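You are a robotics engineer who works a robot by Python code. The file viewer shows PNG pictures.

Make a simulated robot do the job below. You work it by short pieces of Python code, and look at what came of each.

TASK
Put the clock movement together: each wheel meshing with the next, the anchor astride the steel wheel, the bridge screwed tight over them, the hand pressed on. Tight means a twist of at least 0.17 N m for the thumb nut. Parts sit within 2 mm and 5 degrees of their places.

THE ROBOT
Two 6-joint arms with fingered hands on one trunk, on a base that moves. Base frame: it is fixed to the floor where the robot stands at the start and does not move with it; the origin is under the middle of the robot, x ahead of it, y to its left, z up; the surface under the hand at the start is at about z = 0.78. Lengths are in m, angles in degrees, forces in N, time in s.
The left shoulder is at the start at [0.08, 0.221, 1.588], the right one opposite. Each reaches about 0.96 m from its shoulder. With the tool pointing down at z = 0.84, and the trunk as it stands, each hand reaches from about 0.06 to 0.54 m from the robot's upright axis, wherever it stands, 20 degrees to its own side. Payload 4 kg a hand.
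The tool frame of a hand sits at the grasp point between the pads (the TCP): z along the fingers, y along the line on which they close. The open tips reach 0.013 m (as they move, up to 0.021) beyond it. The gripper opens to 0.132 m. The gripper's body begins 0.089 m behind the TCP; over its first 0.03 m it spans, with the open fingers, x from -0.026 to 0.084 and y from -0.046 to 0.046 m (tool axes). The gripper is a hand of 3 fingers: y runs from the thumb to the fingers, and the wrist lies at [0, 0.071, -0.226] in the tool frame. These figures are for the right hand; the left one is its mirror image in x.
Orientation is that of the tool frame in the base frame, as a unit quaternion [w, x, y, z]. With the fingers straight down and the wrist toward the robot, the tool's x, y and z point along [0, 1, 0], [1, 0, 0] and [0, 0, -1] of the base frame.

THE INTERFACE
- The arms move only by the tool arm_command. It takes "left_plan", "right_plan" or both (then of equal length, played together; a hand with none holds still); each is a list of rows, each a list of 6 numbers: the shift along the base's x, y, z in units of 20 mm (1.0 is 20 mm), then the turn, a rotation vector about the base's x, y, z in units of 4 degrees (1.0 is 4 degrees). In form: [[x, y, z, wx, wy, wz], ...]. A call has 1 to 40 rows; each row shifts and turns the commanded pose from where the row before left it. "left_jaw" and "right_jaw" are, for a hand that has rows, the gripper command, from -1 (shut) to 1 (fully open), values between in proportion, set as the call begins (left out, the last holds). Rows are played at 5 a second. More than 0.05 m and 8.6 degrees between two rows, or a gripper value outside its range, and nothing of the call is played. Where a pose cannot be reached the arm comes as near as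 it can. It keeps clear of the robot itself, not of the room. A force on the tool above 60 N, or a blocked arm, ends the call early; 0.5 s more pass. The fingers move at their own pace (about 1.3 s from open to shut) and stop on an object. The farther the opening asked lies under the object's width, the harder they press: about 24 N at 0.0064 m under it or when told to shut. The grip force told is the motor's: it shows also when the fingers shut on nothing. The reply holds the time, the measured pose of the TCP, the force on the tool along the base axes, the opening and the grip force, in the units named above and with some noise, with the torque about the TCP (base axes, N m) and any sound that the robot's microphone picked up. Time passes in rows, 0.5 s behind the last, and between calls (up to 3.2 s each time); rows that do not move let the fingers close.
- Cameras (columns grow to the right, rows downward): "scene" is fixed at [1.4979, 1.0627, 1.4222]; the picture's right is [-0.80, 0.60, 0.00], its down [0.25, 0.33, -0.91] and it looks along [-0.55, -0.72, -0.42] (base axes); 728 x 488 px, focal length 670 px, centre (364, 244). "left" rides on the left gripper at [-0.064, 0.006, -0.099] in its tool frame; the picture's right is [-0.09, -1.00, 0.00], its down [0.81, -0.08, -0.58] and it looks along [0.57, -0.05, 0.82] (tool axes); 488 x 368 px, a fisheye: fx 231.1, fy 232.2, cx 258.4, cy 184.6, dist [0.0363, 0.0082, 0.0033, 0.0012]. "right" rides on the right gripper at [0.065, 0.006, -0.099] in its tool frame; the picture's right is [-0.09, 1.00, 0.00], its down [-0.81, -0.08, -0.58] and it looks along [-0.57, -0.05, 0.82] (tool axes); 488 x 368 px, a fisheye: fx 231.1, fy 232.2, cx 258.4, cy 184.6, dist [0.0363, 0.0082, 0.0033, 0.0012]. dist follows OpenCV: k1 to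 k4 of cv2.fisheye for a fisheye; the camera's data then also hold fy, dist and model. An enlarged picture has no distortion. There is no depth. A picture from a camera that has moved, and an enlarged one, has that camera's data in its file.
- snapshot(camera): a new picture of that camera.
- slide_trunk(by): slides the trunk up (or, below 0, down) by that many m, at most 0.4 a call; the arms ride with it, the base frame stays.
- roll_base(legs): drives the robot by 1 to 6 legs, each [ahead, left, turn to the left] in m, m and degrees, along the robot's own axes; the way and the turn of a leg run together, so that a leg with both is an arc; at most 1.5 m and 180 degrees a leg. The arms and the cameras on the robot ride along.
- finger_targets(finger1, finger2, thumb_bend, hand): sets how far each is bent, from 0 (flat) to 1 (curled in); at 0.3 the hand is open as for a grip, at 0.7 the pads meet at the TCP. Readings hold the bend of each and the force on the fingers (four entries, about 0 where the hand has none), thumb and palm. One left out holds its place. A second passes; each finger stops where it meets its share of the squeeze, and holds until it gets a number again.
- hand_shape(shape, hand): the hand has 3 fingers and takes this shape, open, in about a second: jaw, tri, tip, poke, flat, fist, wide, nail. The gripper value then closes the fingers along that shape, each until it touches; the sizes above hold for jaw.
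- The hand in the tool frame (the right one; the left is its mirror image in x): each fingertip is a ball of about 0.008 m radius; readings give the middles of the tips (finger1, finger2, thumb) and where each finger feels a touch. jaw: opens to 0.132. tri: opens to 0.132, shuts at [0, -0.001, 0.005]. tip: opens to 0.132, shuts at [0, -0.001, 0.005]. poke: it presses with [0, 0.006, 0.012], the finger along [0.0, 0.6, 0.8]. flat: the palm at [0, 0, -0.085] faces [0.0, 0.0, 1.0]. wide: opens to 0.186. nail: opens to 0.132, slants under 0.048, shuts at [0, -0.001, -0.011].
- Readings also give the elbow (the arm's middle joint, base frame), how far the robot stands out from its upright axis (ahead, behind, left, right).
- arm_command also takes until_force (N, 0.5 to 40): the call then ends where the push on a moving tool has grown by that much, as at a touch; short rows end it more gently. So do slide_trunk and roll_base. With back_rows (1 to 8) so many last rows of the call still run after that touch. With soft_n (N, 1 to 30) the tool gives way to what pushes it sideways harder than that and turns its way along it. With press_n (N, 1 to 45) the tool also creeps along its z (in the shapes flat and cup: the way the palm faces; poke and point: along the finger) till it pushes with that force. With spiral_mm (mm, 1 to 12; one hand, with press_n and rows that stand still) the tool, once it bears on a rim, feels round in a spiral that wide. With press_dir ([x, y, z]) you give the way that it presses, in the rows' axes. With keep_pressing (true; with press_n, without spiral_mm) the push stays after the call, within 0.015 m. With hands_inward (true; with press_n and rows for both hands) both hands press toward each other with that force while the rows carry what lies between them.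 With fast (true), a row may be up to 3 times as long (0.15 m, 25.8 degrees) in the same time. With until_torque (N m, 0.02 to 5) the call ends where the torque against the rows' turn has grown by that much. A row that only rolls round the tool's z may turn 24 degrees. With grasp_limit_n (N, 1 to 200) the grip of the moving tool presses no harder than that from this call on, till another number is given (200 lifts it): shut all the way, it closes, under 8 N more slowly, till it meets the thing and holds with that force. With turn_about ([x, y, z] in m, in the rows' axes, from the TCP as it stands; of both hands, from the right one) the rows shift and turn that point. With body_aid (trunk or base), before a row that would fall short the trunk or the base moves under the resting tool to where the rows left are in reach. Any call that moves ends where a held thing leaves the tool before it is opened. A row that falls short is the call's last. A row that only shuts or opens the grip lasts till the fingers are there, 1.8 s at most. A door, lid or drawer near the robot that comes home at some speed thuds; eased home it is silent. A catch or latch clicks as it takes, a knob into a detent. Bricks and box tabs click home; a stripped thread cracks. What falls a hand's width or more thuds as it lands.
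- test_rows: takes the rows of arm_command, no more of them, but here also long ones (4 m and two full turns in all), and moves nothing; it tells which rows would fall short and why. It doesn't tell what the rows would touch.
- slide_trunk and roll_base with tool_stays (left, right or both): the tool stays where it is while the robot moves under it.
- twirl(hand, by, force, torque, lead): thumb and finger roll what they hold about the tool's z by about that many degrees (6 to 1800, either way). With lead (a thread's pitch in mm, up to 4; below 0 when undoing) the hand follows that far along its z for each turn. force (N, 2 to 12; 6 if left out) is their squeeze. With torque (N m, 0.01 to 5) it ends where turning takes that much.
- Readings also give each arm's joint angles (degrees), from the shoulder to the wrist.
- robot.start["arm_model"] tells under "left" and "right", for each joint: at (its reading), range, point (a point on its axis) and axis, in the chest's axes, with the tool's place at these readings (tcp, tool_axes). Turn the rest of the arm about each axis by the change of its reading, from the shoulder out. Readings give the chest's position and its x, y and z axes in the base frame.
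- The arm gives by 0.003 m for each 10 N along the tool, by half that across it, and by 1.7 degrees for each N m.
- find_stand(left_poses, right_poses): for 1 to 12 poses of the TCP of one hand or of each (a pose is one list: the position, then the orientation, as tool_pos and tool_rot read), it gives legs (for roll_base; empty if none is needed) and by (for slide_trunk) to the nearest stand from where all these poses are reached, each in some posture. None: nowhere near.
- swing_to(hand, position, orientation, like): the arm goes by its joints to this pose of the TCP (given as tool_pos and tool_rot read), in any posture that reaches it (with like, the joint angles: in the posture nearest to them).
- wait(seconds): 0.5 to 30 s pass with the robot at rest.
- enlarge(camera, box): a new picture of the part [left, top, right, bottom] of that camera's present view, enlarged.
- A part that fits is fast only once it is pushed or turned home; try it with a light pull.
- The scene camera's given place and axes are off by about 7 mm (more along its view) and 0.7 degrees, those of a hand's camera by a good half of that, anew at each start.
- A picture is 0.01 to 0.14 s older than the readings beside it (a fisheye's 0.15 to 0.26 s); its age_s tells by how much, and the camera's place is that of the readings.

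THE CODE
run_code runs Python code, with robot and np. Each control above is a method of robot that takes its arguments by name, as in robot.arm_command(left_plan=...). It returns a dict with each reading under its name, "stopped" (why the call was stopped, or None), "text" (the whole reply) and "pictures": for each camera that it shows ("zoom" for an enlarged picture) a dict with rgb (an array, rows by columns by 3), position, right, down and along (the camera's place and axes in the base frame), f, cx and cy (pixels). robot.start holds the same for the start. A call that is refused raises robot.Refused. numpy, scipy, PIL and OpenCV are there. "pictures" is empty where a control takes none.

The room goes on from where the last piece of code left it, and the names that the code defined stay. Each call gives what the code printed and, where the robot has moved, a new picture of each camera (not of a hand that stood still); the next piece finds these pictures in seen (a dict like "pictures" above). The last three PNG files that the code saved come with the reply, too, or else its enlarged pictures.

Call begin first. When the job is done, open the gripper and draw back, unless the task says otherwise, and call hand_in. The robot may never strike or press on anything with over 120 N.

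Request:
begin()

```text
The code runs in /workdir/runs/start0.
time: 0.0
left_tool_pos: [0.2517, 0.7413, 1.0583]
left_tool_rot: [0.002, 0.706, 0.708, 0.0]
left_wrist_force: [-0.4, 0.1, 0.1]
left_moment: [-0.01, -0.01, -0.02]
left_finger_gap: 0.1321
left_grasp_force: 0.1
left_shape: jaw
left_bend: [0.3, 0.3, 0.3]
left_finger forces: [0.1, 0.0, 0.0, 0.1, 0.1, 0.0]
left_fingertips: [[-0.0119, 0.074, 0.0052], [0.0127, 0.0739, 0.0051], [0.0003, -0.075, 0.0035]]
left_joint angles: [63.9, 30.2, 0.0, 67.2, -38.9, -112.0, -74.0]
left_elbow: [0.1734, 0.4219, 1.2803]
right_tool_pos: [0.5647, 0.017, 1.0035]
right_tool_rot: [0.002, 0.708, 0.707, 0.002]
right_wrist_force: [-0.1, -0.9, -0.4]
right_moment: [-0.01, 0.0, 0.0]
right_finger_gap: 0.1319
right_grasp_force: 0.1
right_shape: jaw
right_bend: [0.3, 0.3, 0.3]
right_finger forces: [0.1, 0.0, 0.1, 0.1, 0.0, 0.0]
right_fingertips: [[0.0119, 0.0735, 0.0052], [-0.0117, 0.0744, 0.0055], [0.0001, -0.0757, 0.0041]]
right_joint angles: [-21.9, 41.6, 0.0, 36.5, 15.9, -115.0, 23.7]
right_elbow: [0.3376, -0.1175, 1.3331]
trunk travel left (down, up): [-0.84, 0.0]
robot x, y, heading: [-0.0038, -0.0004, -0.2]
stands out: [0.698, 0.291, 0.79, 0.298]
chest position: [-0.0089, 0.0158, 1.589]
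chest axes: [[1.0, 0.0001, 0.0054], [0.0, 1.0, -0.0099], [-0.0054, 0.0099, 0.9999]]
at 0 s; pictures: scene, right, left
```

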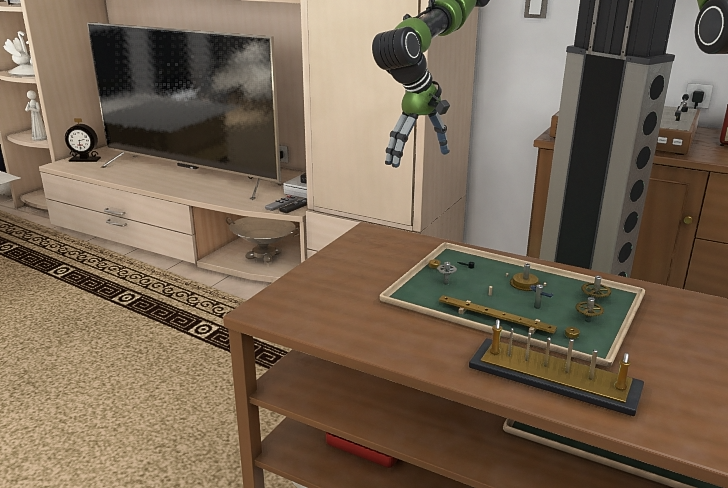

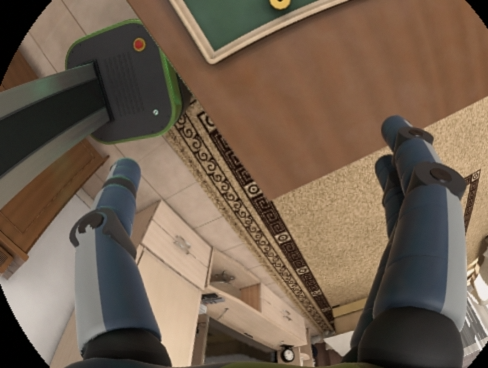

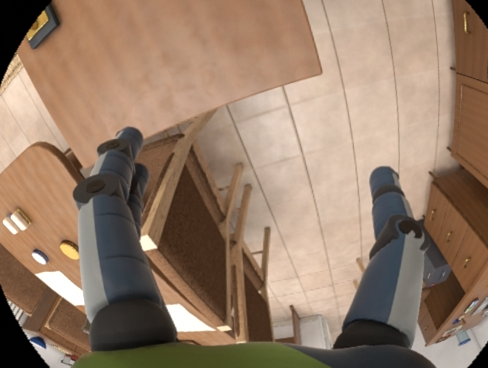

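```python
import numpy as np, json
from PIL import Image
print(robot.start.keys())
print(robot.start["arm_model"])
for k,v in robot.start['pictures'].items():
    print(k,{a:b for a,b in v.items() if a!='rgb'})
r=robot.enlarge(camera="scene",box=[370,230,660,425])
z=r['pictures']['zoom']; print({a:b for a,b in z.items() if a!='rgb'}, z['rgb'].shape)
Image.fromarray(z['rgb']).save('a.png')
r=robot.enlarge(camera="scene",box=[410,240,540,327])
Image.fromarray(r['pictures']['zoom']['rgb']).save('b.png')
r=robot.enlarge(camera="scene",box=[500,250,630,345])
Image.fromarray(r['pictures']['zoom']['rgb']).save('c.png')
```

```text
dict_keys(['stopped', 'text', 'time', 'left_tool_pos', 'left_tool_rot', 'left_wrist_force', 'left_moment', 'left_finger_gap', 'left_grasp_force', 'left_shape', 'left_bend', 'left_finger forces', 'left_fingertips', 'left_joint angles', 'left_elbow', 'right_tool_pos', 'right_tool_rot', 'right_wrist_force', 'right_moment', 'right_finger_gap', 'right_grasp_force', 'right_shape', 'right_bend', 'right_finger forces', 'right_fingertips', 'right_joint angles', 'right_elbow', 'trunk travel left (down, up)', 'robot x, y, heading', 'stands out', 'chest position', 'chest axes', 'pictures', 'arm_model'])
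{'left': {'at': [63.95, 30.17, 0.0, 67.24, -38.9, -111.98, -74.02], 'range': [[-107.0, 107.0], [-66.0, 124.0], [0.0, 0.0], [2.0, 147.0], [-164.0, 164.0], [-115.0, 115.0], [-172.0, 172.0]], 'point': [[0.0891, 0.2041, 0.1042], [0.0885, 0.2051, 0.0006], [0.1128, 0.2568, -0.0963], [0.1841, 0.4069, -0.303], [0.2338, 0.509, -0.3258], [0.3352, 0.7159, -0.2943], [0.2898, 0.7168, -0.3476]], 'axis': [[0.0054, -0.0099, 0.9999], [0.8983, -0.4392, -0.0092], [0.0, 0.0, 0.0], [0.8983, -0.4392, -0.0092], [-0.4363, -0.8896, -0.1354], [0.7314, -0.2629, -0.6293], [0.6494, -0.0134, 0.7604]], 'slides': [False, False, False, False, False, False, False], 'tcp': [0.2626, 0.72, -0.5193], 'tool_axes': [[-0.001, 0.9998, 0.0185], [1.0, 0.0012, -0.0086], [-0.0086, 0.0185, -0.9998]]}, 'right': {'at': [-21.93, 41.64, 0.0, 36.53, 15.91, -114.98, 23.73], 'range': [[-107.0, 107.0], [-66.0, 124.0], [0.0, 0.0], [2.0, 147.0], [-164.0, 164.0], [-115.0, 115.0], [-172.0, 172.0]], 'point': [[0.089, -0.2376, 0.0998], [0.0885, -0.2366, -0.0038], [0.1574, -0.2078, -0.0879], [0.3446, -0.1304, -0.2591], [0.4364, -0.0927, -0.3188], [0.6473, -0.0072, -0.3668], [0.6021, -0.006, -0.4202]], 'axis': [[-0.0054, 0.0099, -0.9999], [0.3734, -0.9276, -0.0112], [0.0, 0.0, 0.0], [0.3734, -0.9276, -0.0112], [0.9069, 0.3675, -0.2062], [0.3055, -0.9104, -0.2791], [-0.6462, 0.017, -0.763]], 'slides': [False, False, False, False, False, False, False], 'tcp': [0.5756, -0.0024, -0.592], 'tool_axes': [[0.0018, 0.9998, 0.0208], [1.0, -0.0017, -0.0045], [-0.0044, 0.0208, -0.9998]]}}
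scene {'position': array([1.4979, 1.0627, 1.4222]), 'right': array([-0.7964,  0.6048,  0.    ]), 'down': array([ 0.2514,  0.331 , -0.9095]), 'along': array([-0.5501, -0.7243, -0.4157]), 'f': 670.4, 'cx': 364.0, 'cy': 244.0, 'age_s': 0.042}
right {'position': array([0.5702, 0.0809, 1.1029]), 'right': array([ 0.9954, -0.0957,  0.0059]), 'down': array([-0.0817, -0.8146,  0.5742]), 'along': array([-0.0501, -0.572 , -0.8187]), 'f': 231.1, 'cx': 258.4, 'cy': 184.6, 'fy': 232.2, 'dist': array([0.0363, 0.0082, 0.0033, 0.0012]), 'model': 'fisheye', 'age_s': 0.171}
left {'position': array([0.2577, 0.6772, 1.1569]), 'right': array([-0.9956, -0.0941, -0.001 ]), 'down': array([-0.0776,  0.8151,  0.5741]), 'along': array([-0.0532,  0.5716, -0.8188]), 'f': 231.1, 'cx': 258.4, 'cy': 184.6, 'fy': 232.2, 'dist': array([0.0363, 0.0082, 0.0033, 0.0012]), 'model': 'fisheye', 'age_s': 0.246}
{'position': array([1.4979, 1.0627, 1.4222]), 'right': array([-0.7964,  0.6048,  0.    ]), 'down': array([ 0.2514,  0.331 , -0.9095]), 'along': array([-0.5501, -0.7243, -0.4157]), 'f': 1677.7, 'cx': -13.9, 'cy': 35.0, 'age_s': 0.042} (488, 728, 3)
at 0 s; pictures: a.png, b.png, c.png
```

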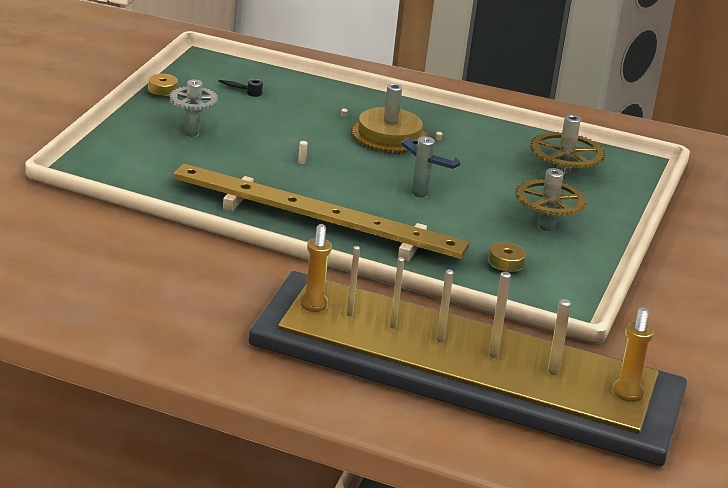

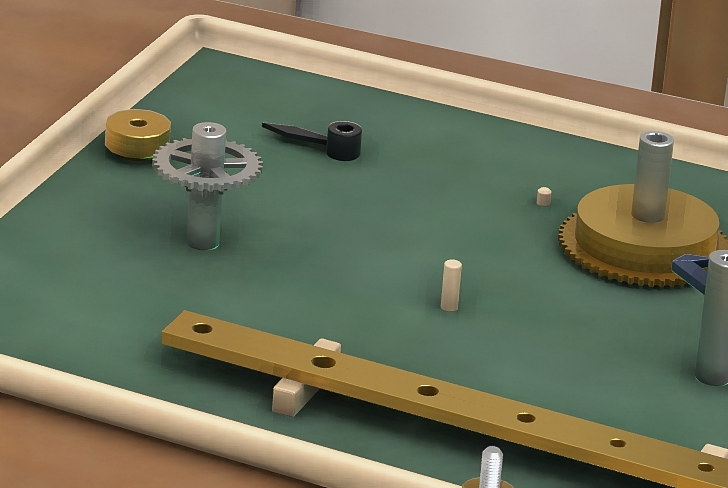

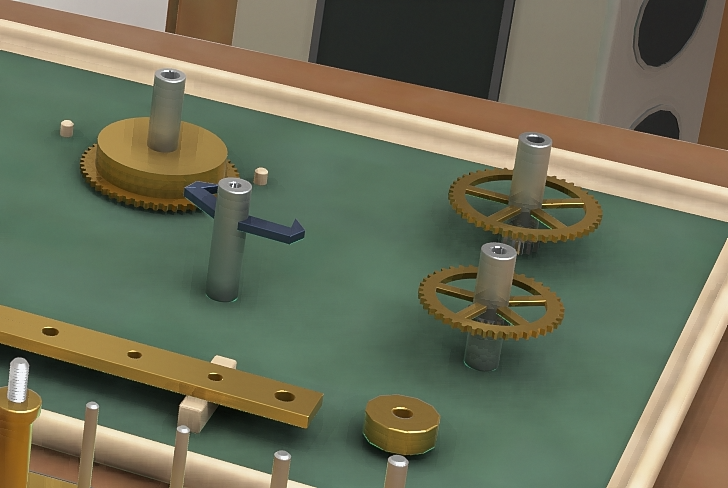

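```python
def Z(box,name,cam='scene'):
    r=robot.enlarge(camera=cam,box=list(box))
    z=r['pictures']['zoom']
    Image.fromarray(z['rgb']).save(name)
    return z
za=Z([462,308,582,389],'a.png')
zb=Z([540,330,660,420],'b.png')
zc=Z([432,280,582,350],'c.png')
```

```text
at 0 s; pictures: a.png, b.png, c.png
```

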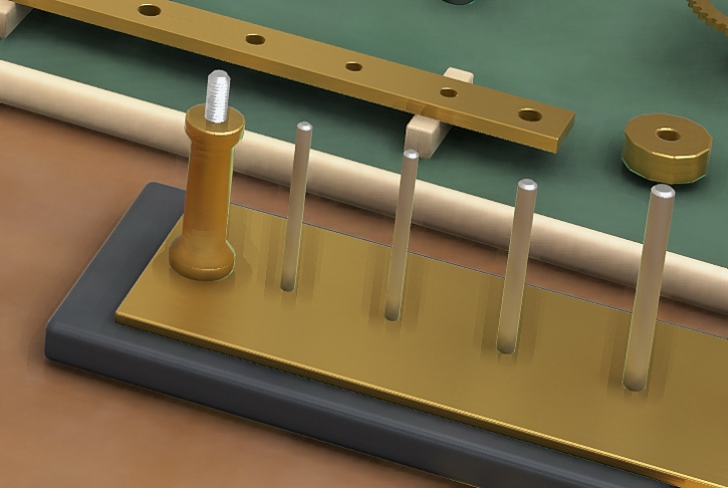

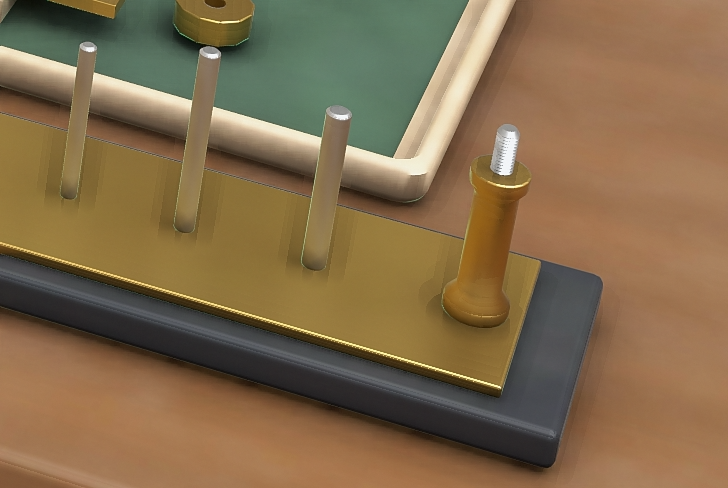

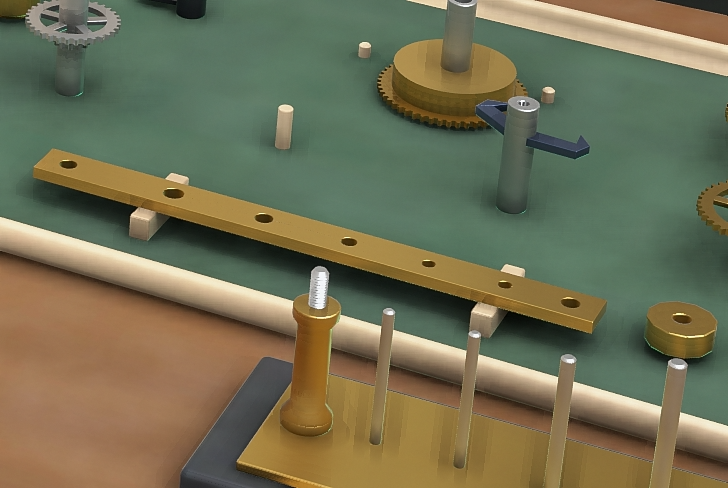

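```python
import cv2
from scipy.spatial.transform import Rotation as R
def ray(cam,u,v):
    if cam.get('model')=='fisheye':
        K=np.array([[cam['f'],0,cam['cx']],[0,cam['fy'],cam['cy']],[0,0,1]])
        x=(u-cam['cx'])/cam['f']; y=(v-cam['cy'])/cam['fy']
        td=np.hypot(x,y); t=td; k=cam['dist']
        for i in range(20):
            t-= (t*(1+k[0]*t**2+k[1]*t**4+k[2]*t**6+k[3]*t**8)-td)/(1+3*k[0]*t**2+5*k[1]*t**4+7*k[2]*t**6+9*k[3]*t**8)
        s=np.sin(t)/td if td>1e-9 else 1
        d=np.array([x*s,y*s,np.cos(t)])
    else:
        d=np.array([(u-cam['cx'])/cam['f'],(v-cam['cy'])/cam.get('fy',cam['f']),1.0])
    w=d[0]*np.array(cam['right'])+d[1]*np.array(cam['down'])+d[2]*np.array(cam['along'])
    return np.array(cam['position']),w/np.linalg.norm(w)
def onz(cam,u,v,z):
    o,d=ray(cam,u,v); return o+d*(z-o[2])/d[2]
def proj(cam,P):
    q=np.array(P)-np.array(cam['position'])
    x,y,z=q@cam['right'],q@cam['down'],q@cam['along']
    if cam.get('model')=='fisheye':
        r=np.hypot(x,y); t=np.arctan2(r,z); k=cam['dist']
        td=t*(1+k[0]*t**2+k[1]*t**4+k[2]*t**6+k[3]*t**8)
        return np.array([cam['cx']+cam['f']*td*x/r,cam['cy']+cam['fy']*td*y/r])
    return np.array([cam['cx']+cam['f']*x/z,cam['cy']+cam.get('fy',cam['f'])*y/z])
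np.set_printoptions(precision=4,suppress=True,linewidth=160)
S=robot.start['pictures']['scene']
for n,(u,v) in dict(tc1=(445,243),tc2=(380,298),tc3=(610,364),tc4=(644,290),table1=(223,320),table2=(360,222)).items():
    print(n,onz(S,u,v,0.78 if 'table' in n else 0.79))
for n,(u,v,z) in dict(pilA=(201,262,.798),p1=(288,287,.798),p2=(392,317,.798),p3=(506,349,.798),p4=(635,385,.798)).items():
    print(n,onz(za,u,v,z))
for n,(u,v,z) in dict(p3=(68,195,.798),p4=(185,228,.798),p5=(314,264,.798),pilB=(476,306,.798)).items():
    print(n,onz(zb,u,v,z))
for n,(u,v,z) in dict(b0=(68,164,.797),b1=(173,193,.797),b2=(263,218,.797),b3=(348,241,.797),b4=(428,263,.797),b5=(504,284,.797),b6=(570,302,.797),nut=(680,319,.795),anchor=(512,206,.785),steel=(68,90,.785),barrel=(452,88,.785)).items():
    print(n,onz(zc,u,v,z))
```

```text
tc1 [0.5112 0.0683 0.79  ]
tc2 [0.7883 0.1794 0.79  ]
tc3 [0.6265 0.5784 0.79  ]
tc4 [0.3535 0.469  0.79  ]
table1 [1.0596 0.0551 0.78  ]
table2 [ 0.5765 -0.1669  0.78  ]
pilA [0.7583 0.4479 0.798 ]
p1 [0.7485 0.4706 0.798 ]
p2 [0.737  0.4972 0.798 ]
p3 [0.7244 0.5253 0.798 ]
p4 [0.7105 0.5563 0.798 ]
p3 [0.7247 0.5252 0.798 ]
p4 [0.7108 0.5565 0.798 ]
p5 [0.6958 0.59   0.798 ]
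pilB [0.6762 0.6297 0.798 ]
b0 [0.6973 0.2668 0.797 ]
b1 [0.6808 0.3079 0.797 ]
b2 [0.6672 0.3423 0.797 ]
b3 [0.6544 0.3735 0.797 ]
b4 [0.6428 0.4024 0.797 ]
b5 [0.6321 0.4292 0.797 ]
b6 [0.6229 0.4519 0.797 ]
nut [0.5978 0.4815 0.795 ]
anchor [0.567  0.3808 0.785 ]
steel [0.6381 0.2055 0.785 ]
barrel [0.509  0.3013 0.785 ]
at 0 s; pictures: none, as the robot has not moved
```

```python
from scipy.optimize import least_squares
AM=robot.start['arm_model']
def fk(hand,q):
    m=AM[hand]; Rm=np.eye(3); t=np.zeros(3); pts=[]
    for i in range(7):
        p=np.array(m['point'][i]); pts.append(Rm@p+t)
        ax=np.array(m['axis'][i])
        if np.linalg.norm(ax)<.1: continue
        Ri=R.from_rotvec(ax/np.linalg.norm(ax)*np.radians(q[i]-m['at'][i])).as_matrix()
        t=Rm@(p-Ri@p)+t; Rm=Rm@Ri
    return Rm@np.array(m['tcp'])+t, Rm@np.array(m['tool_axes']).T, np.array(pts)
def Rdown(yaw):
    # yaw: heading of tool y axis in degrees
    c,s=np.cos(np.radians(yaw)),np.sin(np.radians(yaw))
    y=np.array([c,s,0]); z=np.array([0,0,-1.]); return np.stack([np.cross(y,z),y,z],1)
idx=[0,1,3,4,5,6]
def ik(hand,p,Rt,q0):
    m=AM[hand]; lo=np.array([m['range'][i][0] for i in idx]); hi=np.array([m['range'][i][1] for i in idx])
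    def f(x):
        q=np.zeros(7); q[idx]=x
        pp,RR,_=fk(hand,q)
        return np.r_[(pp-p)*10,R.from_matrix(RR@Rt.T).as_rotvec()]
    s=least_squares(f,np.clip(np.array(q0)[idx],lo+.01,hi-.01),bounds=(lo,hi),x_scale=50)
    q=np.zeros(7); q[idx]=s.x
    return q,np.linalg.norm(s.fun)
for ch in (1.5,1.4,1.3):
  print('chest',ch)
  for x,y in ((0.75,-0.05),(0.62,-0.2),(0.47,-0.1)):
    for yaw in (180,135,90,45,0,-45,-90,-135):
        best=None
        for q0 in ([0,40,0,50,0,-50,180-8],[0,40,0,50,0,-50,-172],[0,40,0,50,0,-90,0],[0,40,0,50,0,-70,90],[0,40,0,50,0,-70,-90],[0,40,0,50,160,50,0],[0,40,0,50,-160,50,0]):
            q,e=ik('right',np.array([x,y,0.84-ch]),Rdown(yaw),q0)
            if e<1e-3: print(ch,x,y,yaw,np.round(q)); break
        else: print(ch,x,y,yaw,'no')
```

```text
chest 1.5
1.5 0.75 -0.05 180 no
1.5 0.75 -0.05 135 no
1.5 0.75 -0.05 90 no
1.5 0.75 -0.05 45 no
1.5 0.75 -0.05 0 no
1.5 0.75 -0.05 -45 no
1.5 0.75 -0.05 -90 no
1.5 0.75 -0.05 -135 no
1.5 0.62 -0.2 180 no
1.5 0.62 -0.2 135 [ -10.   19.    0.   63.  -37.  -61. -113.]
1.5 0.62 -0.2 90 [-11.  31.   0.  44. 140.  85. 108.]
1.5 0.62 -0.2 45 no
1.5 0.62 -0.2 0 no
1.5 0.62 -0.2 -45 no
1.5 0.62 -0.2 -90 [  4.  28.   0.  49.  40. -82.  78.]
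1.5 0.62 -0.2 -135 [  2.  18.   0.  65.  33. -57. 121.]
1.5 0.47 -0.1 180 [ -23.   -6.    0.   93.  -19.  -51. -150.]
1.5 0.47 -0.1 135 [ -29.    0.    0.   87.  -40.  -77. -101.]
1.5 0.47 -0.1 90 [-28.   9.   0.  76. 144. 104. 115.]
1.5 0.47 -0.1 45 no
1.5 0.47 -0.1 0 no
1.5 0.47 -0.1 -45 [ -11.   10.    0.   75.   33. -107.   59.]
1.5 0.47 -0.1 -90 [ -9.   2.   0.  85.  39. -82.  95.]
1.5 0.47 -0.1 -135 [-14.  -5.   0.  93.  24. -54. 140.]
chest 1.4
1.4 0.75 -0.05 180 [ -17.   44.    0.   38.  -16.  -44. -155.]
1.4 0.75 -0.05 135 no
1.4 0.75 -0.05 90 no
1.4 0.75 -0.05 45 no
1.4 0.75 -0.05 0 no
1.4 0.75 -0.05 -45 no
1.4 0.75 -0.05 -90 no
1.4 0.75 -0.05 -135 [-12.  46.   0.  34.  27. -48. 134.]
1.4 0.62 -0.2 180 no
1.4 0.62 -0.2 135 [ -10.   17.    0.   82.  -33.  -76. -124.]
1.4 0.62 -0.2 90 [-11.  26.   0.  69. 139. 101.  95.]
1.4 0.62 -0.2 45 no
1.4 0.62 -0.2 0 no
1.4 0.62 -0.2 -45 no
1.4 0.62 -0.2 -90 [  4.  25.   0.  71.  40. -97.  91.]
1.4 0.62 -0.2 -135 [  2.  16.   0.  84.  29. -72. 131.]
1.4 0.47 -0.1 180 [ -23.   -6.    0.  110.  -16.  -67. -156.]
1.4 0.47 -0.1 135 [ -29.    0.    0.  104.  -39.  -90. -111.]
1.4 0.47 -0.1 90 no
1.4 0.47 -0.1 45 no
1.4 0.47 -0.1 0 no
1.4 0.47 -0.1 -45 no
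1.4 0.47 -0.1 -90 [ -9.   1.   0. 102.  39. -95. 106.]
1.4 0.47 -0.1 -135 [-14.  -5.   0. 110.  20. -70. 148.]
chest 1.3
1.3 0.75 -0.05 180 [ -17.   42.    0.   59.  -13.  -62. -161.]
1.3 0.75 -0.05 135 [ -21.   50.    0.   43.  -38.  -77. -111.]
1.3 0.75 -0.05 90 no
1.3 0.75 -0.05 45 no
1.3 0.75 -0.05 0 no
1.3 0.75 -0.05 -45 no
1.3 0.75 -0.05 -90 [-10.  56.   0.  32.  39. -82.  96.]
1.3 0.75 -0.05 -135 [-12.  43.   0.  57.  22. -66. 144.]
1.3 0.62 -0.2 180 no
1.3 0.62 -0.2 135 [ -10.   20.    0.   95.  -32.  -89. -132.]
1.3 0.62 -0.2 90 [-11.  28.   0.  83. 136. 112.  85.]
1.3 0.62 -0.2 45 no
1.3 0.62 -0.2 0 no
1.3 0.62 -0.2 -45 no
1.3 0.62 -0.2 -90 [   4.   27.    0.   85.   42. -109.  101.]
1.3 0.62 -0.2 -135 [  2.  19.   0.  97.  28. -86. 138.]
1.3 0.47 -0.1 180 [ -23.   -2.    0.  123.  -15.  -84. -160.]
1.3 0.47 -0.1 135 [ -29.    4.    0.  116.  -40. -103. -122.]
1.3 0.47 -0.1 90 no
1.3 0.47 -0.1 45 no
1.3 0.47 -0.1 0 no
1.3 0.47 -0.1 -45 no
1.3 0.47 -0.1 -90 [  -9.    6.    0.  115.   41. -107.  117.]
1.3 0.47 -0.1 -135 [-14.  -1.   0. 122.  19. -86. 154.]
at 0 s; pictures: none, as the robot has not moved
```

```python
C=robot.start['pictures']['right']
for z in (0.0,0.15,0.25,0.35):
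    print(z,[np.round(onz(C,u,v,z)[:2],3) for u,v in ((143,20),(182,100),(165,135),(100,140),(70,48))])
print('table edge',[np.round(onz(C,u,v,0.78)[:2],3) for u,v in ((127,0),(185,90),(273,200),(380,150))])
z1=Z([40,0,240,150],'a.png','right')
z2=Z([480,0,728,290],'b.png')
print(robot.find_stand(right_poses=[[0.717,0.539,0.84]+list(np.roll(R.from_matrix(Rdown(24-130)).as_quat(),1))])['text'])
```

```text
0.0 [array([0.066, 0.272]), array([ 0.177, -0.149]), array([ 0.037, -0.319]), array([-0.396, -0.278]), array([-0.392,  0.27 ])]
0.15 [array([0.134, 0.246]), array([ 0.231, -0.118]), array([ 0.109, -0.265]), array([-0.265, -0.229]), array([-0.261,  0.244])]
0.25 [array([0.18 , 0.229]), array([ 0.266, -0.097]), array([ 0.158, -0.228]), array([-0.177, -0.197]), array([-0.174,  0.227])]
0.35 [array([0.226, 0.212]), array([ 0.302, -0.076]), array([ 0.206, -0.192]), array([-0.089, -0.164]), array([-0.086,  0.21 ])]
table edge [array([0.404, 0.171]), array([0.463, 0.027]), array([ 0.573, -0.181]), array([ 0.761, -0.095])]
legs: [[0.075, 0.15, 0.0], [0.0, 0.0, 60.0]]
by: -0.3
at 0 s; pictures: scene, a.png, b.png
```

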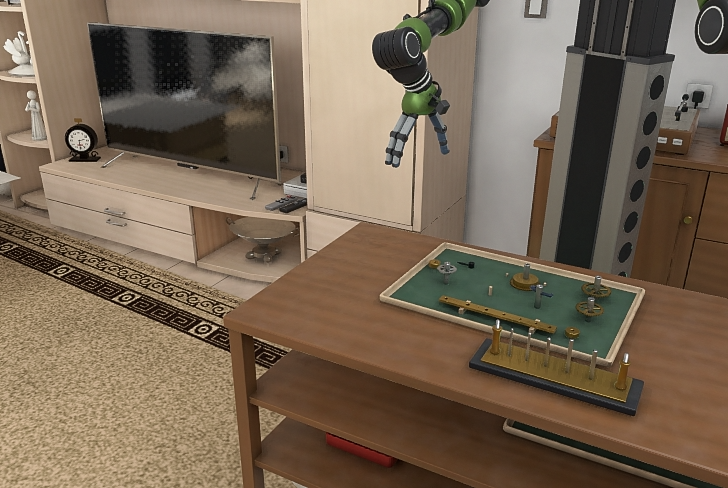

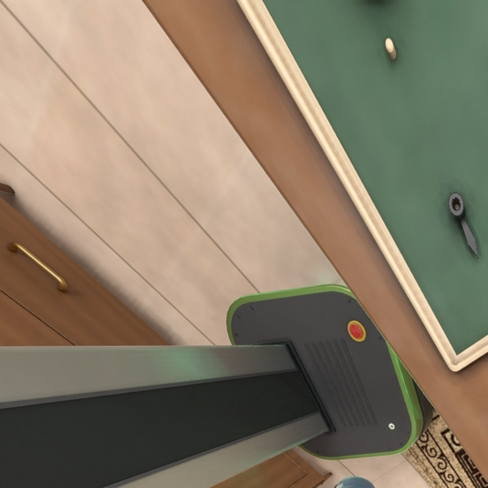

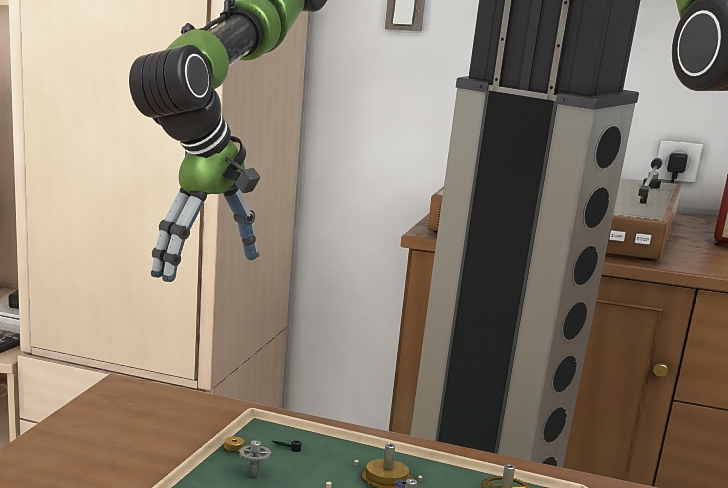

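```python
C=robot.start['pictures']['left']
TH=24.2
A=np.array([np.cos(np.radians(TH)),np.sin(np.radians(TH)),0]); L=np.array([-A[1],A[0],0]); U=np.array([0,0,1.])
T=np.stack([A,L,U],1)   # table frame -> base
def tb(p): return T.T@np.array(p)
def bt(p): return T@np.array(p)
for n,(u,v,z) in dict(tablecorner=(322,73,.78),tablee=(300,0,.78),tablee2=(85,170,.78),chair=(238,166,0),chair2=(266,230,0),chair3=(215,112,0),cab=(430,175,0),cab2=(452,150,0),cab3=(455,68,0)).items():
    print(n,tb(onz(C,u,v,z)))
print(tb(robot.start['left_tool_pos']),tb(robot.start['right_tool_pos']))
```

```text
tablecorner [0.432  0.5895 0.78  ]
tablee [0.4345 0.4705 0.78  ]
tablee2 [0.9593 0.5967 0.78  ]
chair [0.8451 1.117  0.    ]
chair2 [0.8512 1.6723 0.    ]
chair3 [0.8408 0.7741 0.    ]
cab [-0.4     1.5916  0.    ]
cab2 [-0.5778  1.4338  0.    ]
cab3 [-0.5583  0.8715  0.    ]
[0.5335 0.573  1.0583] [ 0.522  -0.216   1.0035]
at 0 s; pictures: none, as the robot has not moved
```

```python
st={}
def upd(r):
    for k,v in r.items():
        if k not in('pictures','text'): st[k]=v
    return r
upd(robot.start)
r=upd(robot.roll_base(legs=[[0,0,24.4]]))
print(r['stopped'],r['robot x, y, heading'],r['stands out'])
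x,y,h=r['robot x, y, heading']
d=bt([0.07,0.25,0])-np.array([x,y,0])
c,s=np.cos(np.radians(h)),np.sin(np.radians(h))
r=upd(robot.roll_base(legs=[[c*d[0]+s*d[1],-s*d[0]+c*d[1],TH-h]]))
print(r['text'])
print(tb(list(r['robot x, y, heading'][:2])+[0]))
```

```text
None [0.0008, -0.0015, 24.0] [0.699, 0.291, 0.789, 0.299]
time: 5.0
left_tool_pos: [-0.1176, 1.0388, 1.0581]
left_tool_rot: [0.0, 0.541, 0.841, 0.001]
left_wrist_force: [0.1, -0.1, -0.1]
left_moment: [-0.01, -0.01, 0.0]
left_finger_gap: 0.1321
left_grasp_force: 0.1
left_shape: jaw
left_bend: [0.3, 0.3, 0.3]
left_finger forces: [0.0, 0.1, 0.1, 0.1, 0.1, 0.0]
left_fingertips: [[-0.0119, 0.074, 0.0052], [0.0127, 0.0739, 0.0051], [0.0003, -0.075, 0.0035]]
left_joint angles: [65.1, 31.1, 0.0, 65.2, -38.3, -110.7, -74.3]
left_elbow: [-0.0575, 0.7163, 1.2862]
right_tool_pos: [0.4676, 0.5114, 1.0002]
right_tool_rot: [0.001, 0.543, 0.84, 0.002]
right_wrist_force: [-0.5, 0.3, 0.4]
right_moment: [0.02, 0.01, 0.0]
right_finger_gap: 0.1319
right_grasp_force: 0.0
right_shape: jaw
right_bend: [0.3, 0.3, 0.3]
right_finger forces: [0.0, 0.0, 0.1, 0.0, 0.0, 0.0]
right_fingertips: [[0.0119, 0.0735, 0.0052], [-0.0117, 0.0744, 0.0055], [0.0001, -0.0757, 0.0041]]
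right_joint angles: [-23.0, 40.7, 0.0, 38.8, 16.2, -115.8, 25.4]
right_elbow: [0.3069, 0.2941, 1.3254]
trunk travel left (down, up): [-0.84, 0.0]
robot x, y, heading: [-0.0402, 0.263, 24.2]
stands out: [0.702, 0.29, 0.788, 0.312]
chest position: [-0.0404, 0.2644, 1.5884]
chest axes: [[0.9108, 0.4128, -0.0021], [-0.4128, 0.9108, -0.0017], [0.0012, 0.0024, 1.0]]
[0.0711 0.2564 0.    ]
at 5 s; pictures: scene, right, left
```

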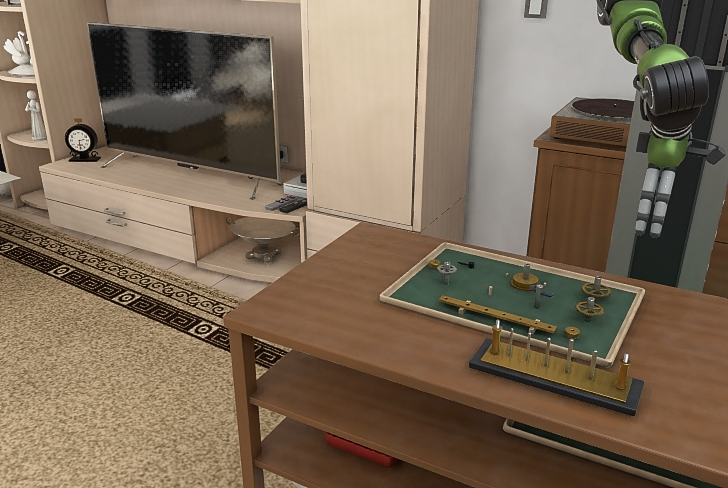

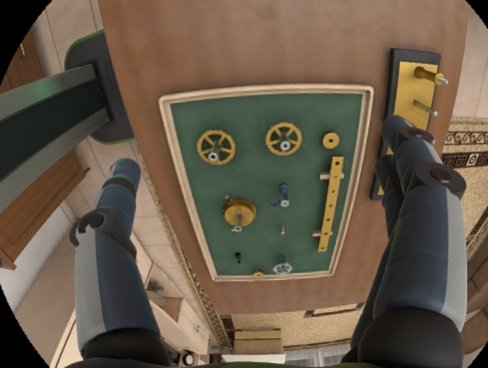

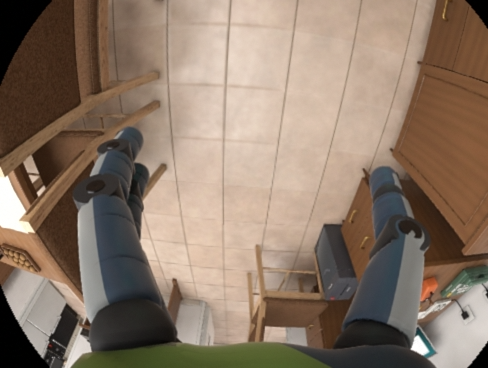

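```python
r=upd(robot.roll_base(legs=[[0.036,-0.045,0]]))
print(r['stopped'],tb(list(r['robot x, y, heading'][:2])+[0]),r['robot x, y, heading'])
def q2R(q): return R.from_quat([q[1],q[2],q[3],q[0]]).as_matrix()
def R2q(M): return [float(v) for v in np.roll(R.from_matrix(M).as_quat(),1)]
def chest():
    return np.array(st['chest position']),np.array(st['chest axes']).T
def ikw(hand,pt,Rt,q0,dz=0):
    c,Rc=chest()
    return ik(hand,Rc.T@(bt(pt)-c-np.array([0,0,dz])),Rc.T@T@Rt,q0)
for dz in (-0.3,-0.36,-0.42):
  for n,p,yaw in (('p1',[.875,.122,.85],180),('p1up',[.875,.122,.93],180),('p5',[.875,.253,.93],180),('pilB',[.875,.297,.86],180),('barrel',[.588,.066,.82],170),('barrelup',[.588,.066,.95],170),('steel',[.666,-.074,.82],150),('w',[.53,.19,.82],180),('w',[.53,.19,.95],180)):
    q,e=ikw('right',p,Rdown(yaw),[-10,30,0,70,-20,-70,-150],dz)
    pts=fk('right',q)[2]
    print(dz,n,np.round(q),round(e,4),'elbow z',round(pts[3][2]+1.588+dz,3))
```

```text
None [0.1017 0.2103 0.    ] [0.0066, 0.2335, 24.5]
-0.3 p1 [ -13.   43.    0.   60.   -9.  -64. -166.] 0.0 elbow z 1.036
-0.3 p1up [ -13.   46.    0.   68.   -9.  -75. -168.] 0.0 elbow z 1.052
-0.3 p5 [ -24.   55.    0.   52.  -17.  -69. -156.] 0.0 elbow z 1.098
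-0.3 pilB [ -27.   60.    0.   29.  -22.  -54. -146.] 0.0 elbow z 1.131
-0.3 barrel [ -16.   -2.    0.  123.  -17.  -83. -158.] 0.0 elbow z 0.908
-0.3 barrelup [ -16.   11.    0.  134.  -18. -106. -165.] 0.0 elbow z 0.922
-0.3 steel [   3.    8.    0.  110.  -17.  -82. -156.] 0.0 elbow z 0.918
-0.3 w [ -38.   -3.    0.  123.  -24.  -87. -148.] 0.0 elbow z 0.908
-0.3 w [ -38.   10.    0.  134.  -25. -109. -158.] 0.0 elbow z 0.922
-0.36 p1 [ -13.   45.    0.   66.   -9.  -72. -168.] 0.0 elbow z 0.987
-0.36 p1up [ -13.   50.    0.   71.   -9.  -82. -169.] 0.0 elbow z 1.013
-0.36 p5 [ -24.   58.    0.   56.  -16.  -76. -158.] 0.0 elbow z 1.057
-0.36 pilB [ -27.   59.    0.   41.  -19.  -64. -150.] 0.0 elbow z 1.066
-0.36 barrel [ -16.    3.    0.  129.  -17.  -94. -161.] 0.0 elbow z 0.851
-0.36 barrelup [ -17.   18.    0.  137.  -19. -115. -168.] 0.0321 elbow z 0.88
-0.36 steel [   3.   13.    0.  116.  -17.  -91. -159.] 0.0 elbow z 0.866
-0.36 w [ -38.    2.    0.  129.  -24.  -97. -152.] 0.0 elbow z 0.851
-0.36 w [ -39.   17.    0.  138.  -28. -115. -163.] 0.0665 elbow z 0.877
-0.42 p1 [ -13.   49.    0.   70.   -9.  -80. -169.] 0.0 elbow z 0.945
-0.42 p1up [ -13.   55.    0.   72.   -9.  -88. -170.] 0.0 elbow z 0.981
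-0.42 p5 [ -24.   62.    0.   57.  -16.  -82. -159.] 0.0 elbow z 1.023
-0.42 pilB [ -27.   62.    0.   46.  -18.  -72. -153.] 0.0 elbow z 1.02
-0.42 barrel [ -16.    9.    0.  133.  -18. -104. -164.] 0.0 elbow z 0.8
-0.42 barrelup [ -20.   22.    0.  143.  -25. -115. -172.] 0.2125 elbow z 0.831
-0.42 steel [   3.   18.    0.  120.  -18. -100. -162.] 0.0 elbow z 0.819
-0.42 w [ -38.    9.    0.  133.  -25. -107. -157.] 0.0 elbow z 0.8
-0.42 w [ -43.   22.    0.  143.  -37. -115. -169.] 0.2331 elbow z 0.83
at 7 s; pictures: scene, right, left
```

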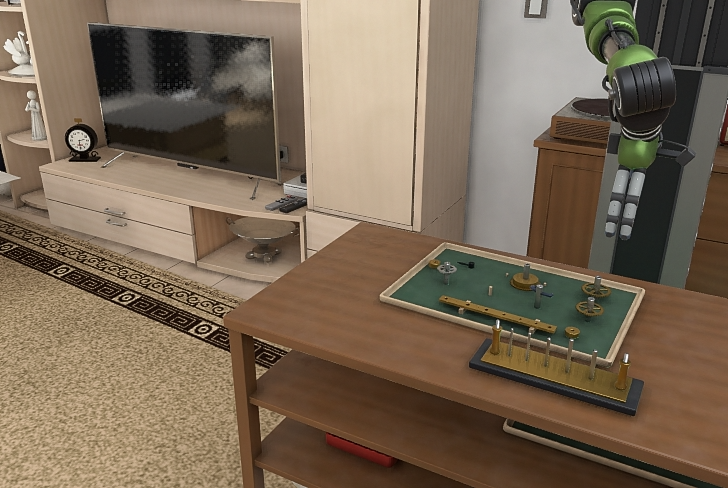

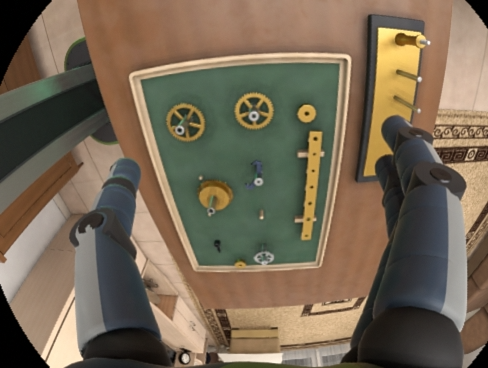

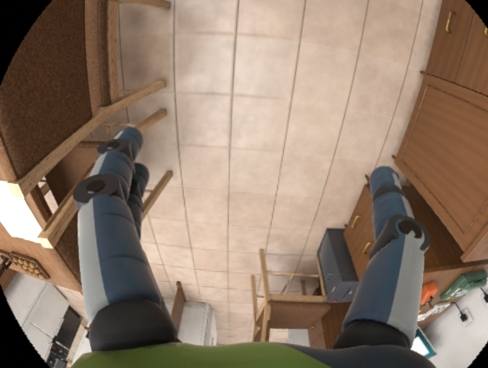

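```python
def pose(hand='right'):
    return tb(st[hand+'_tool_pos']), T.T@q2R(st[hand+'_tool_rot'])
def yawof(M): return np.degrees(np.arctan2(M[1,1],M[0,1]))
def show(hand='right'):
    p,M=pose(hand)
    print(hand,'t',st['time'],'pos',p,'yaw %.2f'%yawof(M),'z',M[:,2],'F',tb(st[hand+'_wrist_force']).round(1),'M',tb(st[hand+'_moment']).round(2),'gap',st[hand+'_finger_gap'],'grip',st[hand+'_grasp_force'],'stop',st['stopped'])
q,e=ikw('right',[.70,.15,1.22],Rdown(175),[-10,30,0,70,-20,-70,-150]); print(q,e)
r=upd(robot.swing_to(hand='right',position=list(bt([.70,.15,1.22])),orientation=R2q(T@Rdown(175)),like=list(q)))
show(); print(st['right_joint angles'])
q,e=ikw('left',[.55,.62,1.25],Rdown(225),[10,30,0,70,20,-70,150]); print(q,e)
q,e=ikw('left',[.55,.62,1.25],Rdown(135),[10,30,0,70,-20,-70,-150]); print(q,e)
```

```text
[ -21.4948   23.3099    0.      107.1829  -17.1942  -93.1861 -160.2049] 4.358921191142652e-15
right t 11.9 pos [0.6996 0.1501 1.2195] yaw 174.86 z [-0.0017 -0.001  -1.    ] F [ 0.3 -0.   0. ] M [-0.01  0.02  0.05] gap 0.1319 grip 0.1 stop None
[-20.0, 23.2, 0.0, 106.4, -16.0, -92.3, -160.6]
[  23.7343   11.1834    0.      131.9481   -9.4733 -104.9383  172.    ] 0.40588447718418236
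[  44.1999   20.4385    0.      116.1345   48.8136 -115.     -172.    ] 1.1898333647506483
at 12 s; pictures: scene, right
```

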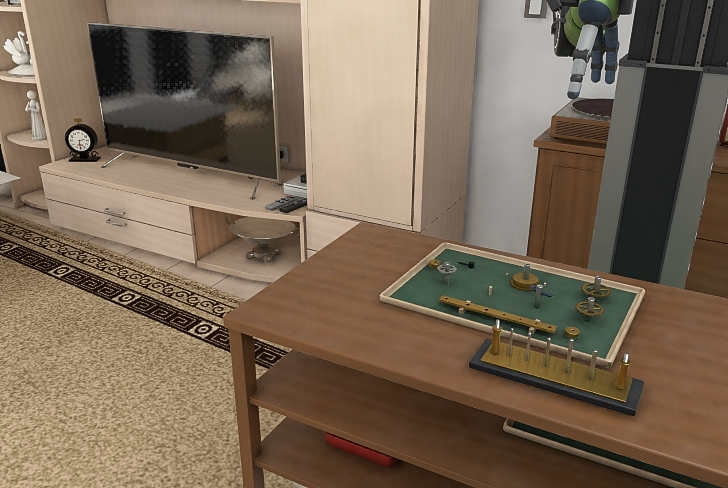

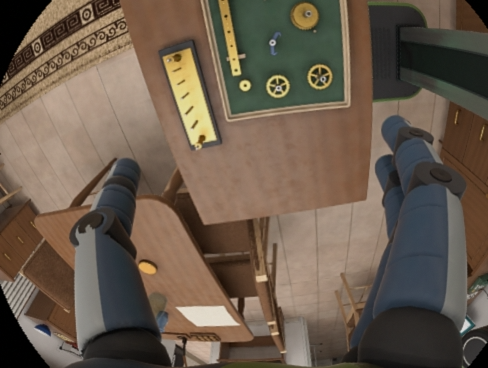

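```python
for p,y in (([.66,.60,1.25],170),([.66,.60,1.25],240),([.68,.62,1.25],150)):
    q,e=ikw('left',p,Rdown(y),[10,30,0,70,20,-70,150]); print(q,e)
q,e=ikw('left',[.66,.60,1.25],Rdown(170),[10,30,0,70,20,-70,150])
r=upd(robot.swing_to(hand='left',position=list(bt([.66,.60,1.25])),orientation=R2q(T@Rdown(170)),like=list(q)))
show('left'); print(st['left_joint angles'])
r=upd(robot.slide_trunk(by=-0.28))
show();show('left'); print(st['chest position'],st['right_elbow'],st['left_elbow'])
```

```text
[  25.5539   22.2512    0.      114.2548   22.9964 -100.9903  156.1273] 1.3228953200115936e-14
[  13.0417   23.8413    0.      112.0558  -19.6116 -100.9741  172.    ] 0.7639955924700488
[  28.6805   27.6646    0.      104.9534   35.4193 -105.5393  139.3375] 8.885421052851284e-11
left t 17.9 pos [0.6605 0.6002 1.2497] yaw 169.86 z [ 0.0019 -0.0035 -1.    ] F [-0.   0.2  0.3] M [ 0.    0.01 -0.02] gap 0.1321 grip 0.1 stop None
[23.8, 22.4, 0.0, 114.2, 21.6, -100.8, 157.0]
right t 21.9 pos [0.6999 0.1494 0.9424] yaw 174.86 z [-0.0017 -0.001  -1.    ] F [-0.   0.2 -0.2] M [ 0.01 -0.02  0.02] gap 0.1319 grip 0.1 stop None
left t 21.9 pos [0.66   0.6003 0.971 ] yaw 169.86 z [ 0.0019 -0.0035 -1.    ] F [0.8 0.3 0.3] M [ 0.01 -0.01  0.03] gap 0.1321 grip 0.1 stop None
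[0.0113, 0.239, 1.3102] [0.3006, 0.1959, 0.9797] [0.106, 0.5987, 0.9777]
at 22 s; pictures: scene, right, left
```

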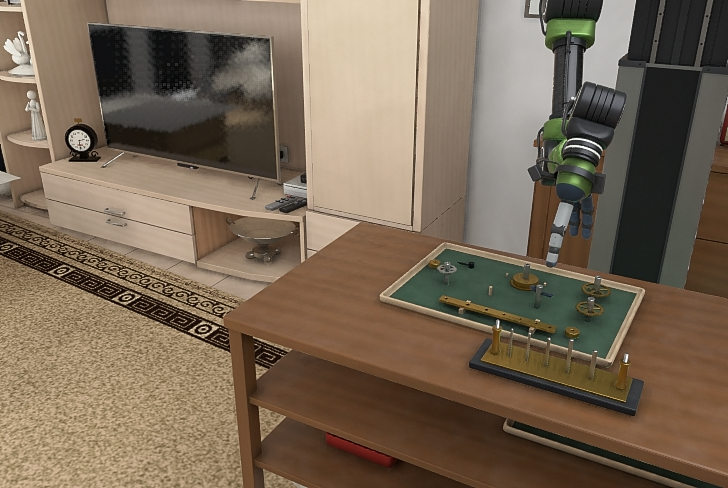

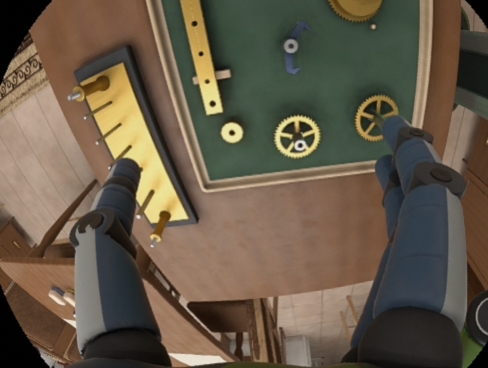

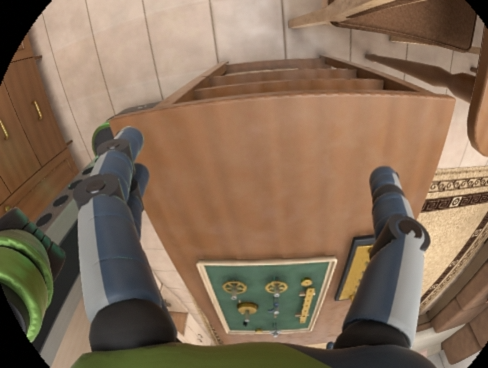

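```python
P=[];Q=[]
for i in range(8):
    r=upd(robot.wait(seconds=0.5)); P.append(r['right_tool_pos']);Q.append(r['right_tool_rot'])
print(np.array(P),np.array(Q))
r=robot.snapshot(camera='right'); print(r.keys(), r['text']); print({a:b for a,b in r['pictures']['right'].items() if a!='rgb'})
z=Z([262,100,332,170],'a.png','right'); print({a:b for a,b in z.items() if a!='rgb'},z['rgb'].shape)
z=Z([255,10,325,80],'b.png','right')
z=Z([342,83,412,153],'c.png','right')
```

```text
[[0.5762 0.4238 0.9415]
 [0.5762 0.4237 0.9414]
 [0.5762 0.4237 0.9414]
 [0.5762 0.4237 0.9414]
 [0.5762 0.4237 0.9413]
 [0.5762 0.4237 0.9413]
 [0.5762 0.4237 0.9413]
 [0.5762 0.4237 0.9413]] [[ 0.001  0.814 -0.581  0.   ]
 [ 0.001  0.814 -0.58   0.   ]
 [ 0.001  0.814 -0.58   0.   ]
 [ 0.001  0.814 -0.58   0.   ]
 [ 0.001  0.814 -0.58   0.   ]
 [ 0.001  0.814 -0.58   0.   ]
 [ 0.001  0.814 -0.58   0.   ]
 [ 0.001  0.814 -0.58   0.   ]]
dict_keys(['stopped', 'text', 'taken', 'pictures']) taken
{'position': array([0.5925, 0.3603, 1.04  ]), 'right': array([-0.9717, -0.2362,  0.002 ]), 'down': array([-0.1923,  0.796 ,  0.574 ]), 'along': array([-0.1371,  0.5574, -0.8188]), 'f': 231.1, 'cx': 258.4, 'cy': 184.6, 'fy': 232.2, 'dist': array([0.0363, 0.0082, 0.0033, 0.0012]), 'model': 'fisheye', 'age_s': 0.193}
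{'position': array([0.5925, 0.3603, 1.04  ]), 'right': array([-0.9717, -0.2362,  0.002 ]), 'down': array([-0.1923,  0.796 ,  0.574 ]), 'along': array([-0.1371,  0.5574, -0.8188]), 'f': 1484.9, 'cx': -21.7, 'cy': 581.0, 'age_s': 0.193} (488, 488, 3)
at 26 s; pictures: scene, a.png, b.png, c.png
```

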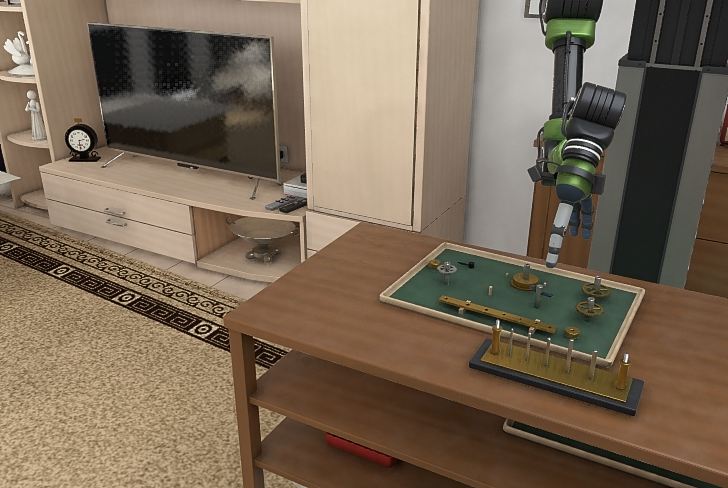

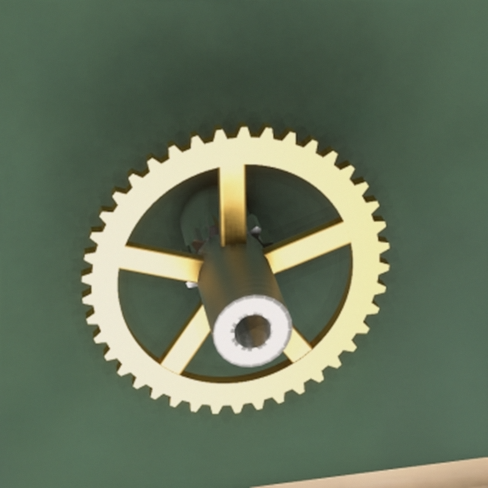

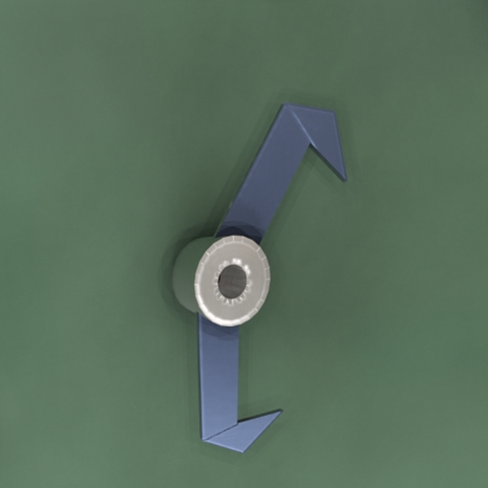

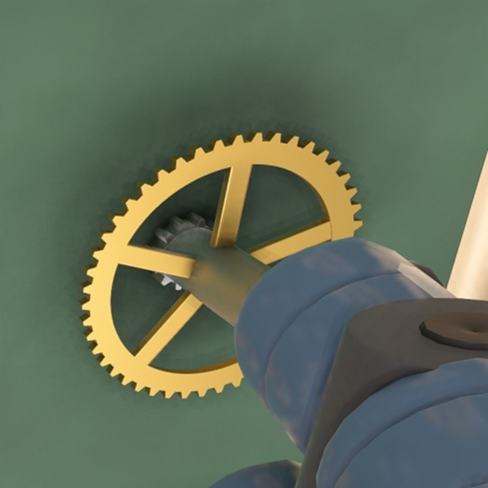

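```python
import time
def rows_to(hand,p,Rm,step=0.02,astep=5.0,frm=None):
    p0,R0=pose(hand) if frm is None else frm
    d=bt(np.array(p,float)-p0); w=np.degrees(T@R.from_matrix(Rm@R0.T).as_rotvec()) if Rm is not None else np.zeros(3)
    n=int(max(1,np.ceil(np.linalg.norm(d)/step),np.ceil(np.linalg.norm(w)/astep)))
    return [[float(v) for v in np.r_[d/n/0.02,w/n/4]]]*n
def cmd(hand,rows,jaw=None,**kw):
    k={hand+'_plan':rows}
    if jaw is not None: k[hand+'_jaw']=float(jaw)
    return upd(robot.arm_command(**k,**kw))
Z0=[0.,0,0,0,0,0]
def move(p,Rm=None,hand='right',step=0.02,astep=5.0,jaw=None,hold=1,test=True,**kw):
    rows=rows_to(hand,p,Rm,step,astep)
    assert len(rows)+hold<=40,len(rows)
    if test and len(rows)>1:
        t=robot.test_rows(**{hand+'_plan':rows})
        if 'short' in t['text'] and 'no row' not in t['text'].lower():
            print('TEST:',t['text']); raise RuntimeError('unreachable')
    r=cmd(hand,rows+[Z0]*hold,jaw,**kw)
    if r['stopped']: print('STOPPED',r['stopped'])
    return r
print(robot.test_rows(right_plan=rows_to('right',[.66,.08,.92],Rdown(175))))
print(robot.test_rows(right_plan=rows_to('right',[.66,-.08,.92],Rdown(200))))
t0=time.time(); Z([262,100,332,170],'a.png','right'); print(time.time()-t0)
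```

```text
{'stopped': None, 'text': 'every row is in reach\nright fingertips at the last pose, as now bent (base frame): [[0.504, 0.308, 0.913], [0.496, 0.331, 0.913], [0.641, 0.369, 0.915]]', 'every row is in reach': '', 'right fingertips at the last pose, as now bent (base frame)': [[0.504, 0.308, 0.913], [0.496, 0.331, 0.913], [0.641, 0.369, 0.915]], 'pictures': {}}
{'stopped': None, 'text': 'right hand would fall short: row 4, 5, 6, 7, 8, 9, 10, 11, 12 (row 4: joint 6 at its end (1 is at the shoulder); short by 0.011 m and 2.0 degrees; another posture of the arm reaches the last pose; with body_aid the robot looks for a place from which the rows are in reach)\nright fingertips at the last pose, as now bent (base frame): [[0.591, 0.138, 0.913], [0.575, 0.155, 0.913], [0.689, 0.251, 0.914]]', 'right hand would fall short': 'row 4, 5, 6, 7, 8, 9, 10, 11, 12 (row 4: joint 6 at its end (1 is at the shoulder); short by 0.011 m and 2.0 degrees; another posture of the arm reaches the last pose; with body_aid the robot looks for a place from which the rows are in reach)', 'right fingertips at the last pose, as now bent (base frame)': [[0.591, 0.138, 0.913], [0.575, 0.155, 0.913], [0.689, 0.251, 0.914]], 'pictures': {}}
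0.913520097732544
at 26 s; pictures: scene, a.png
```

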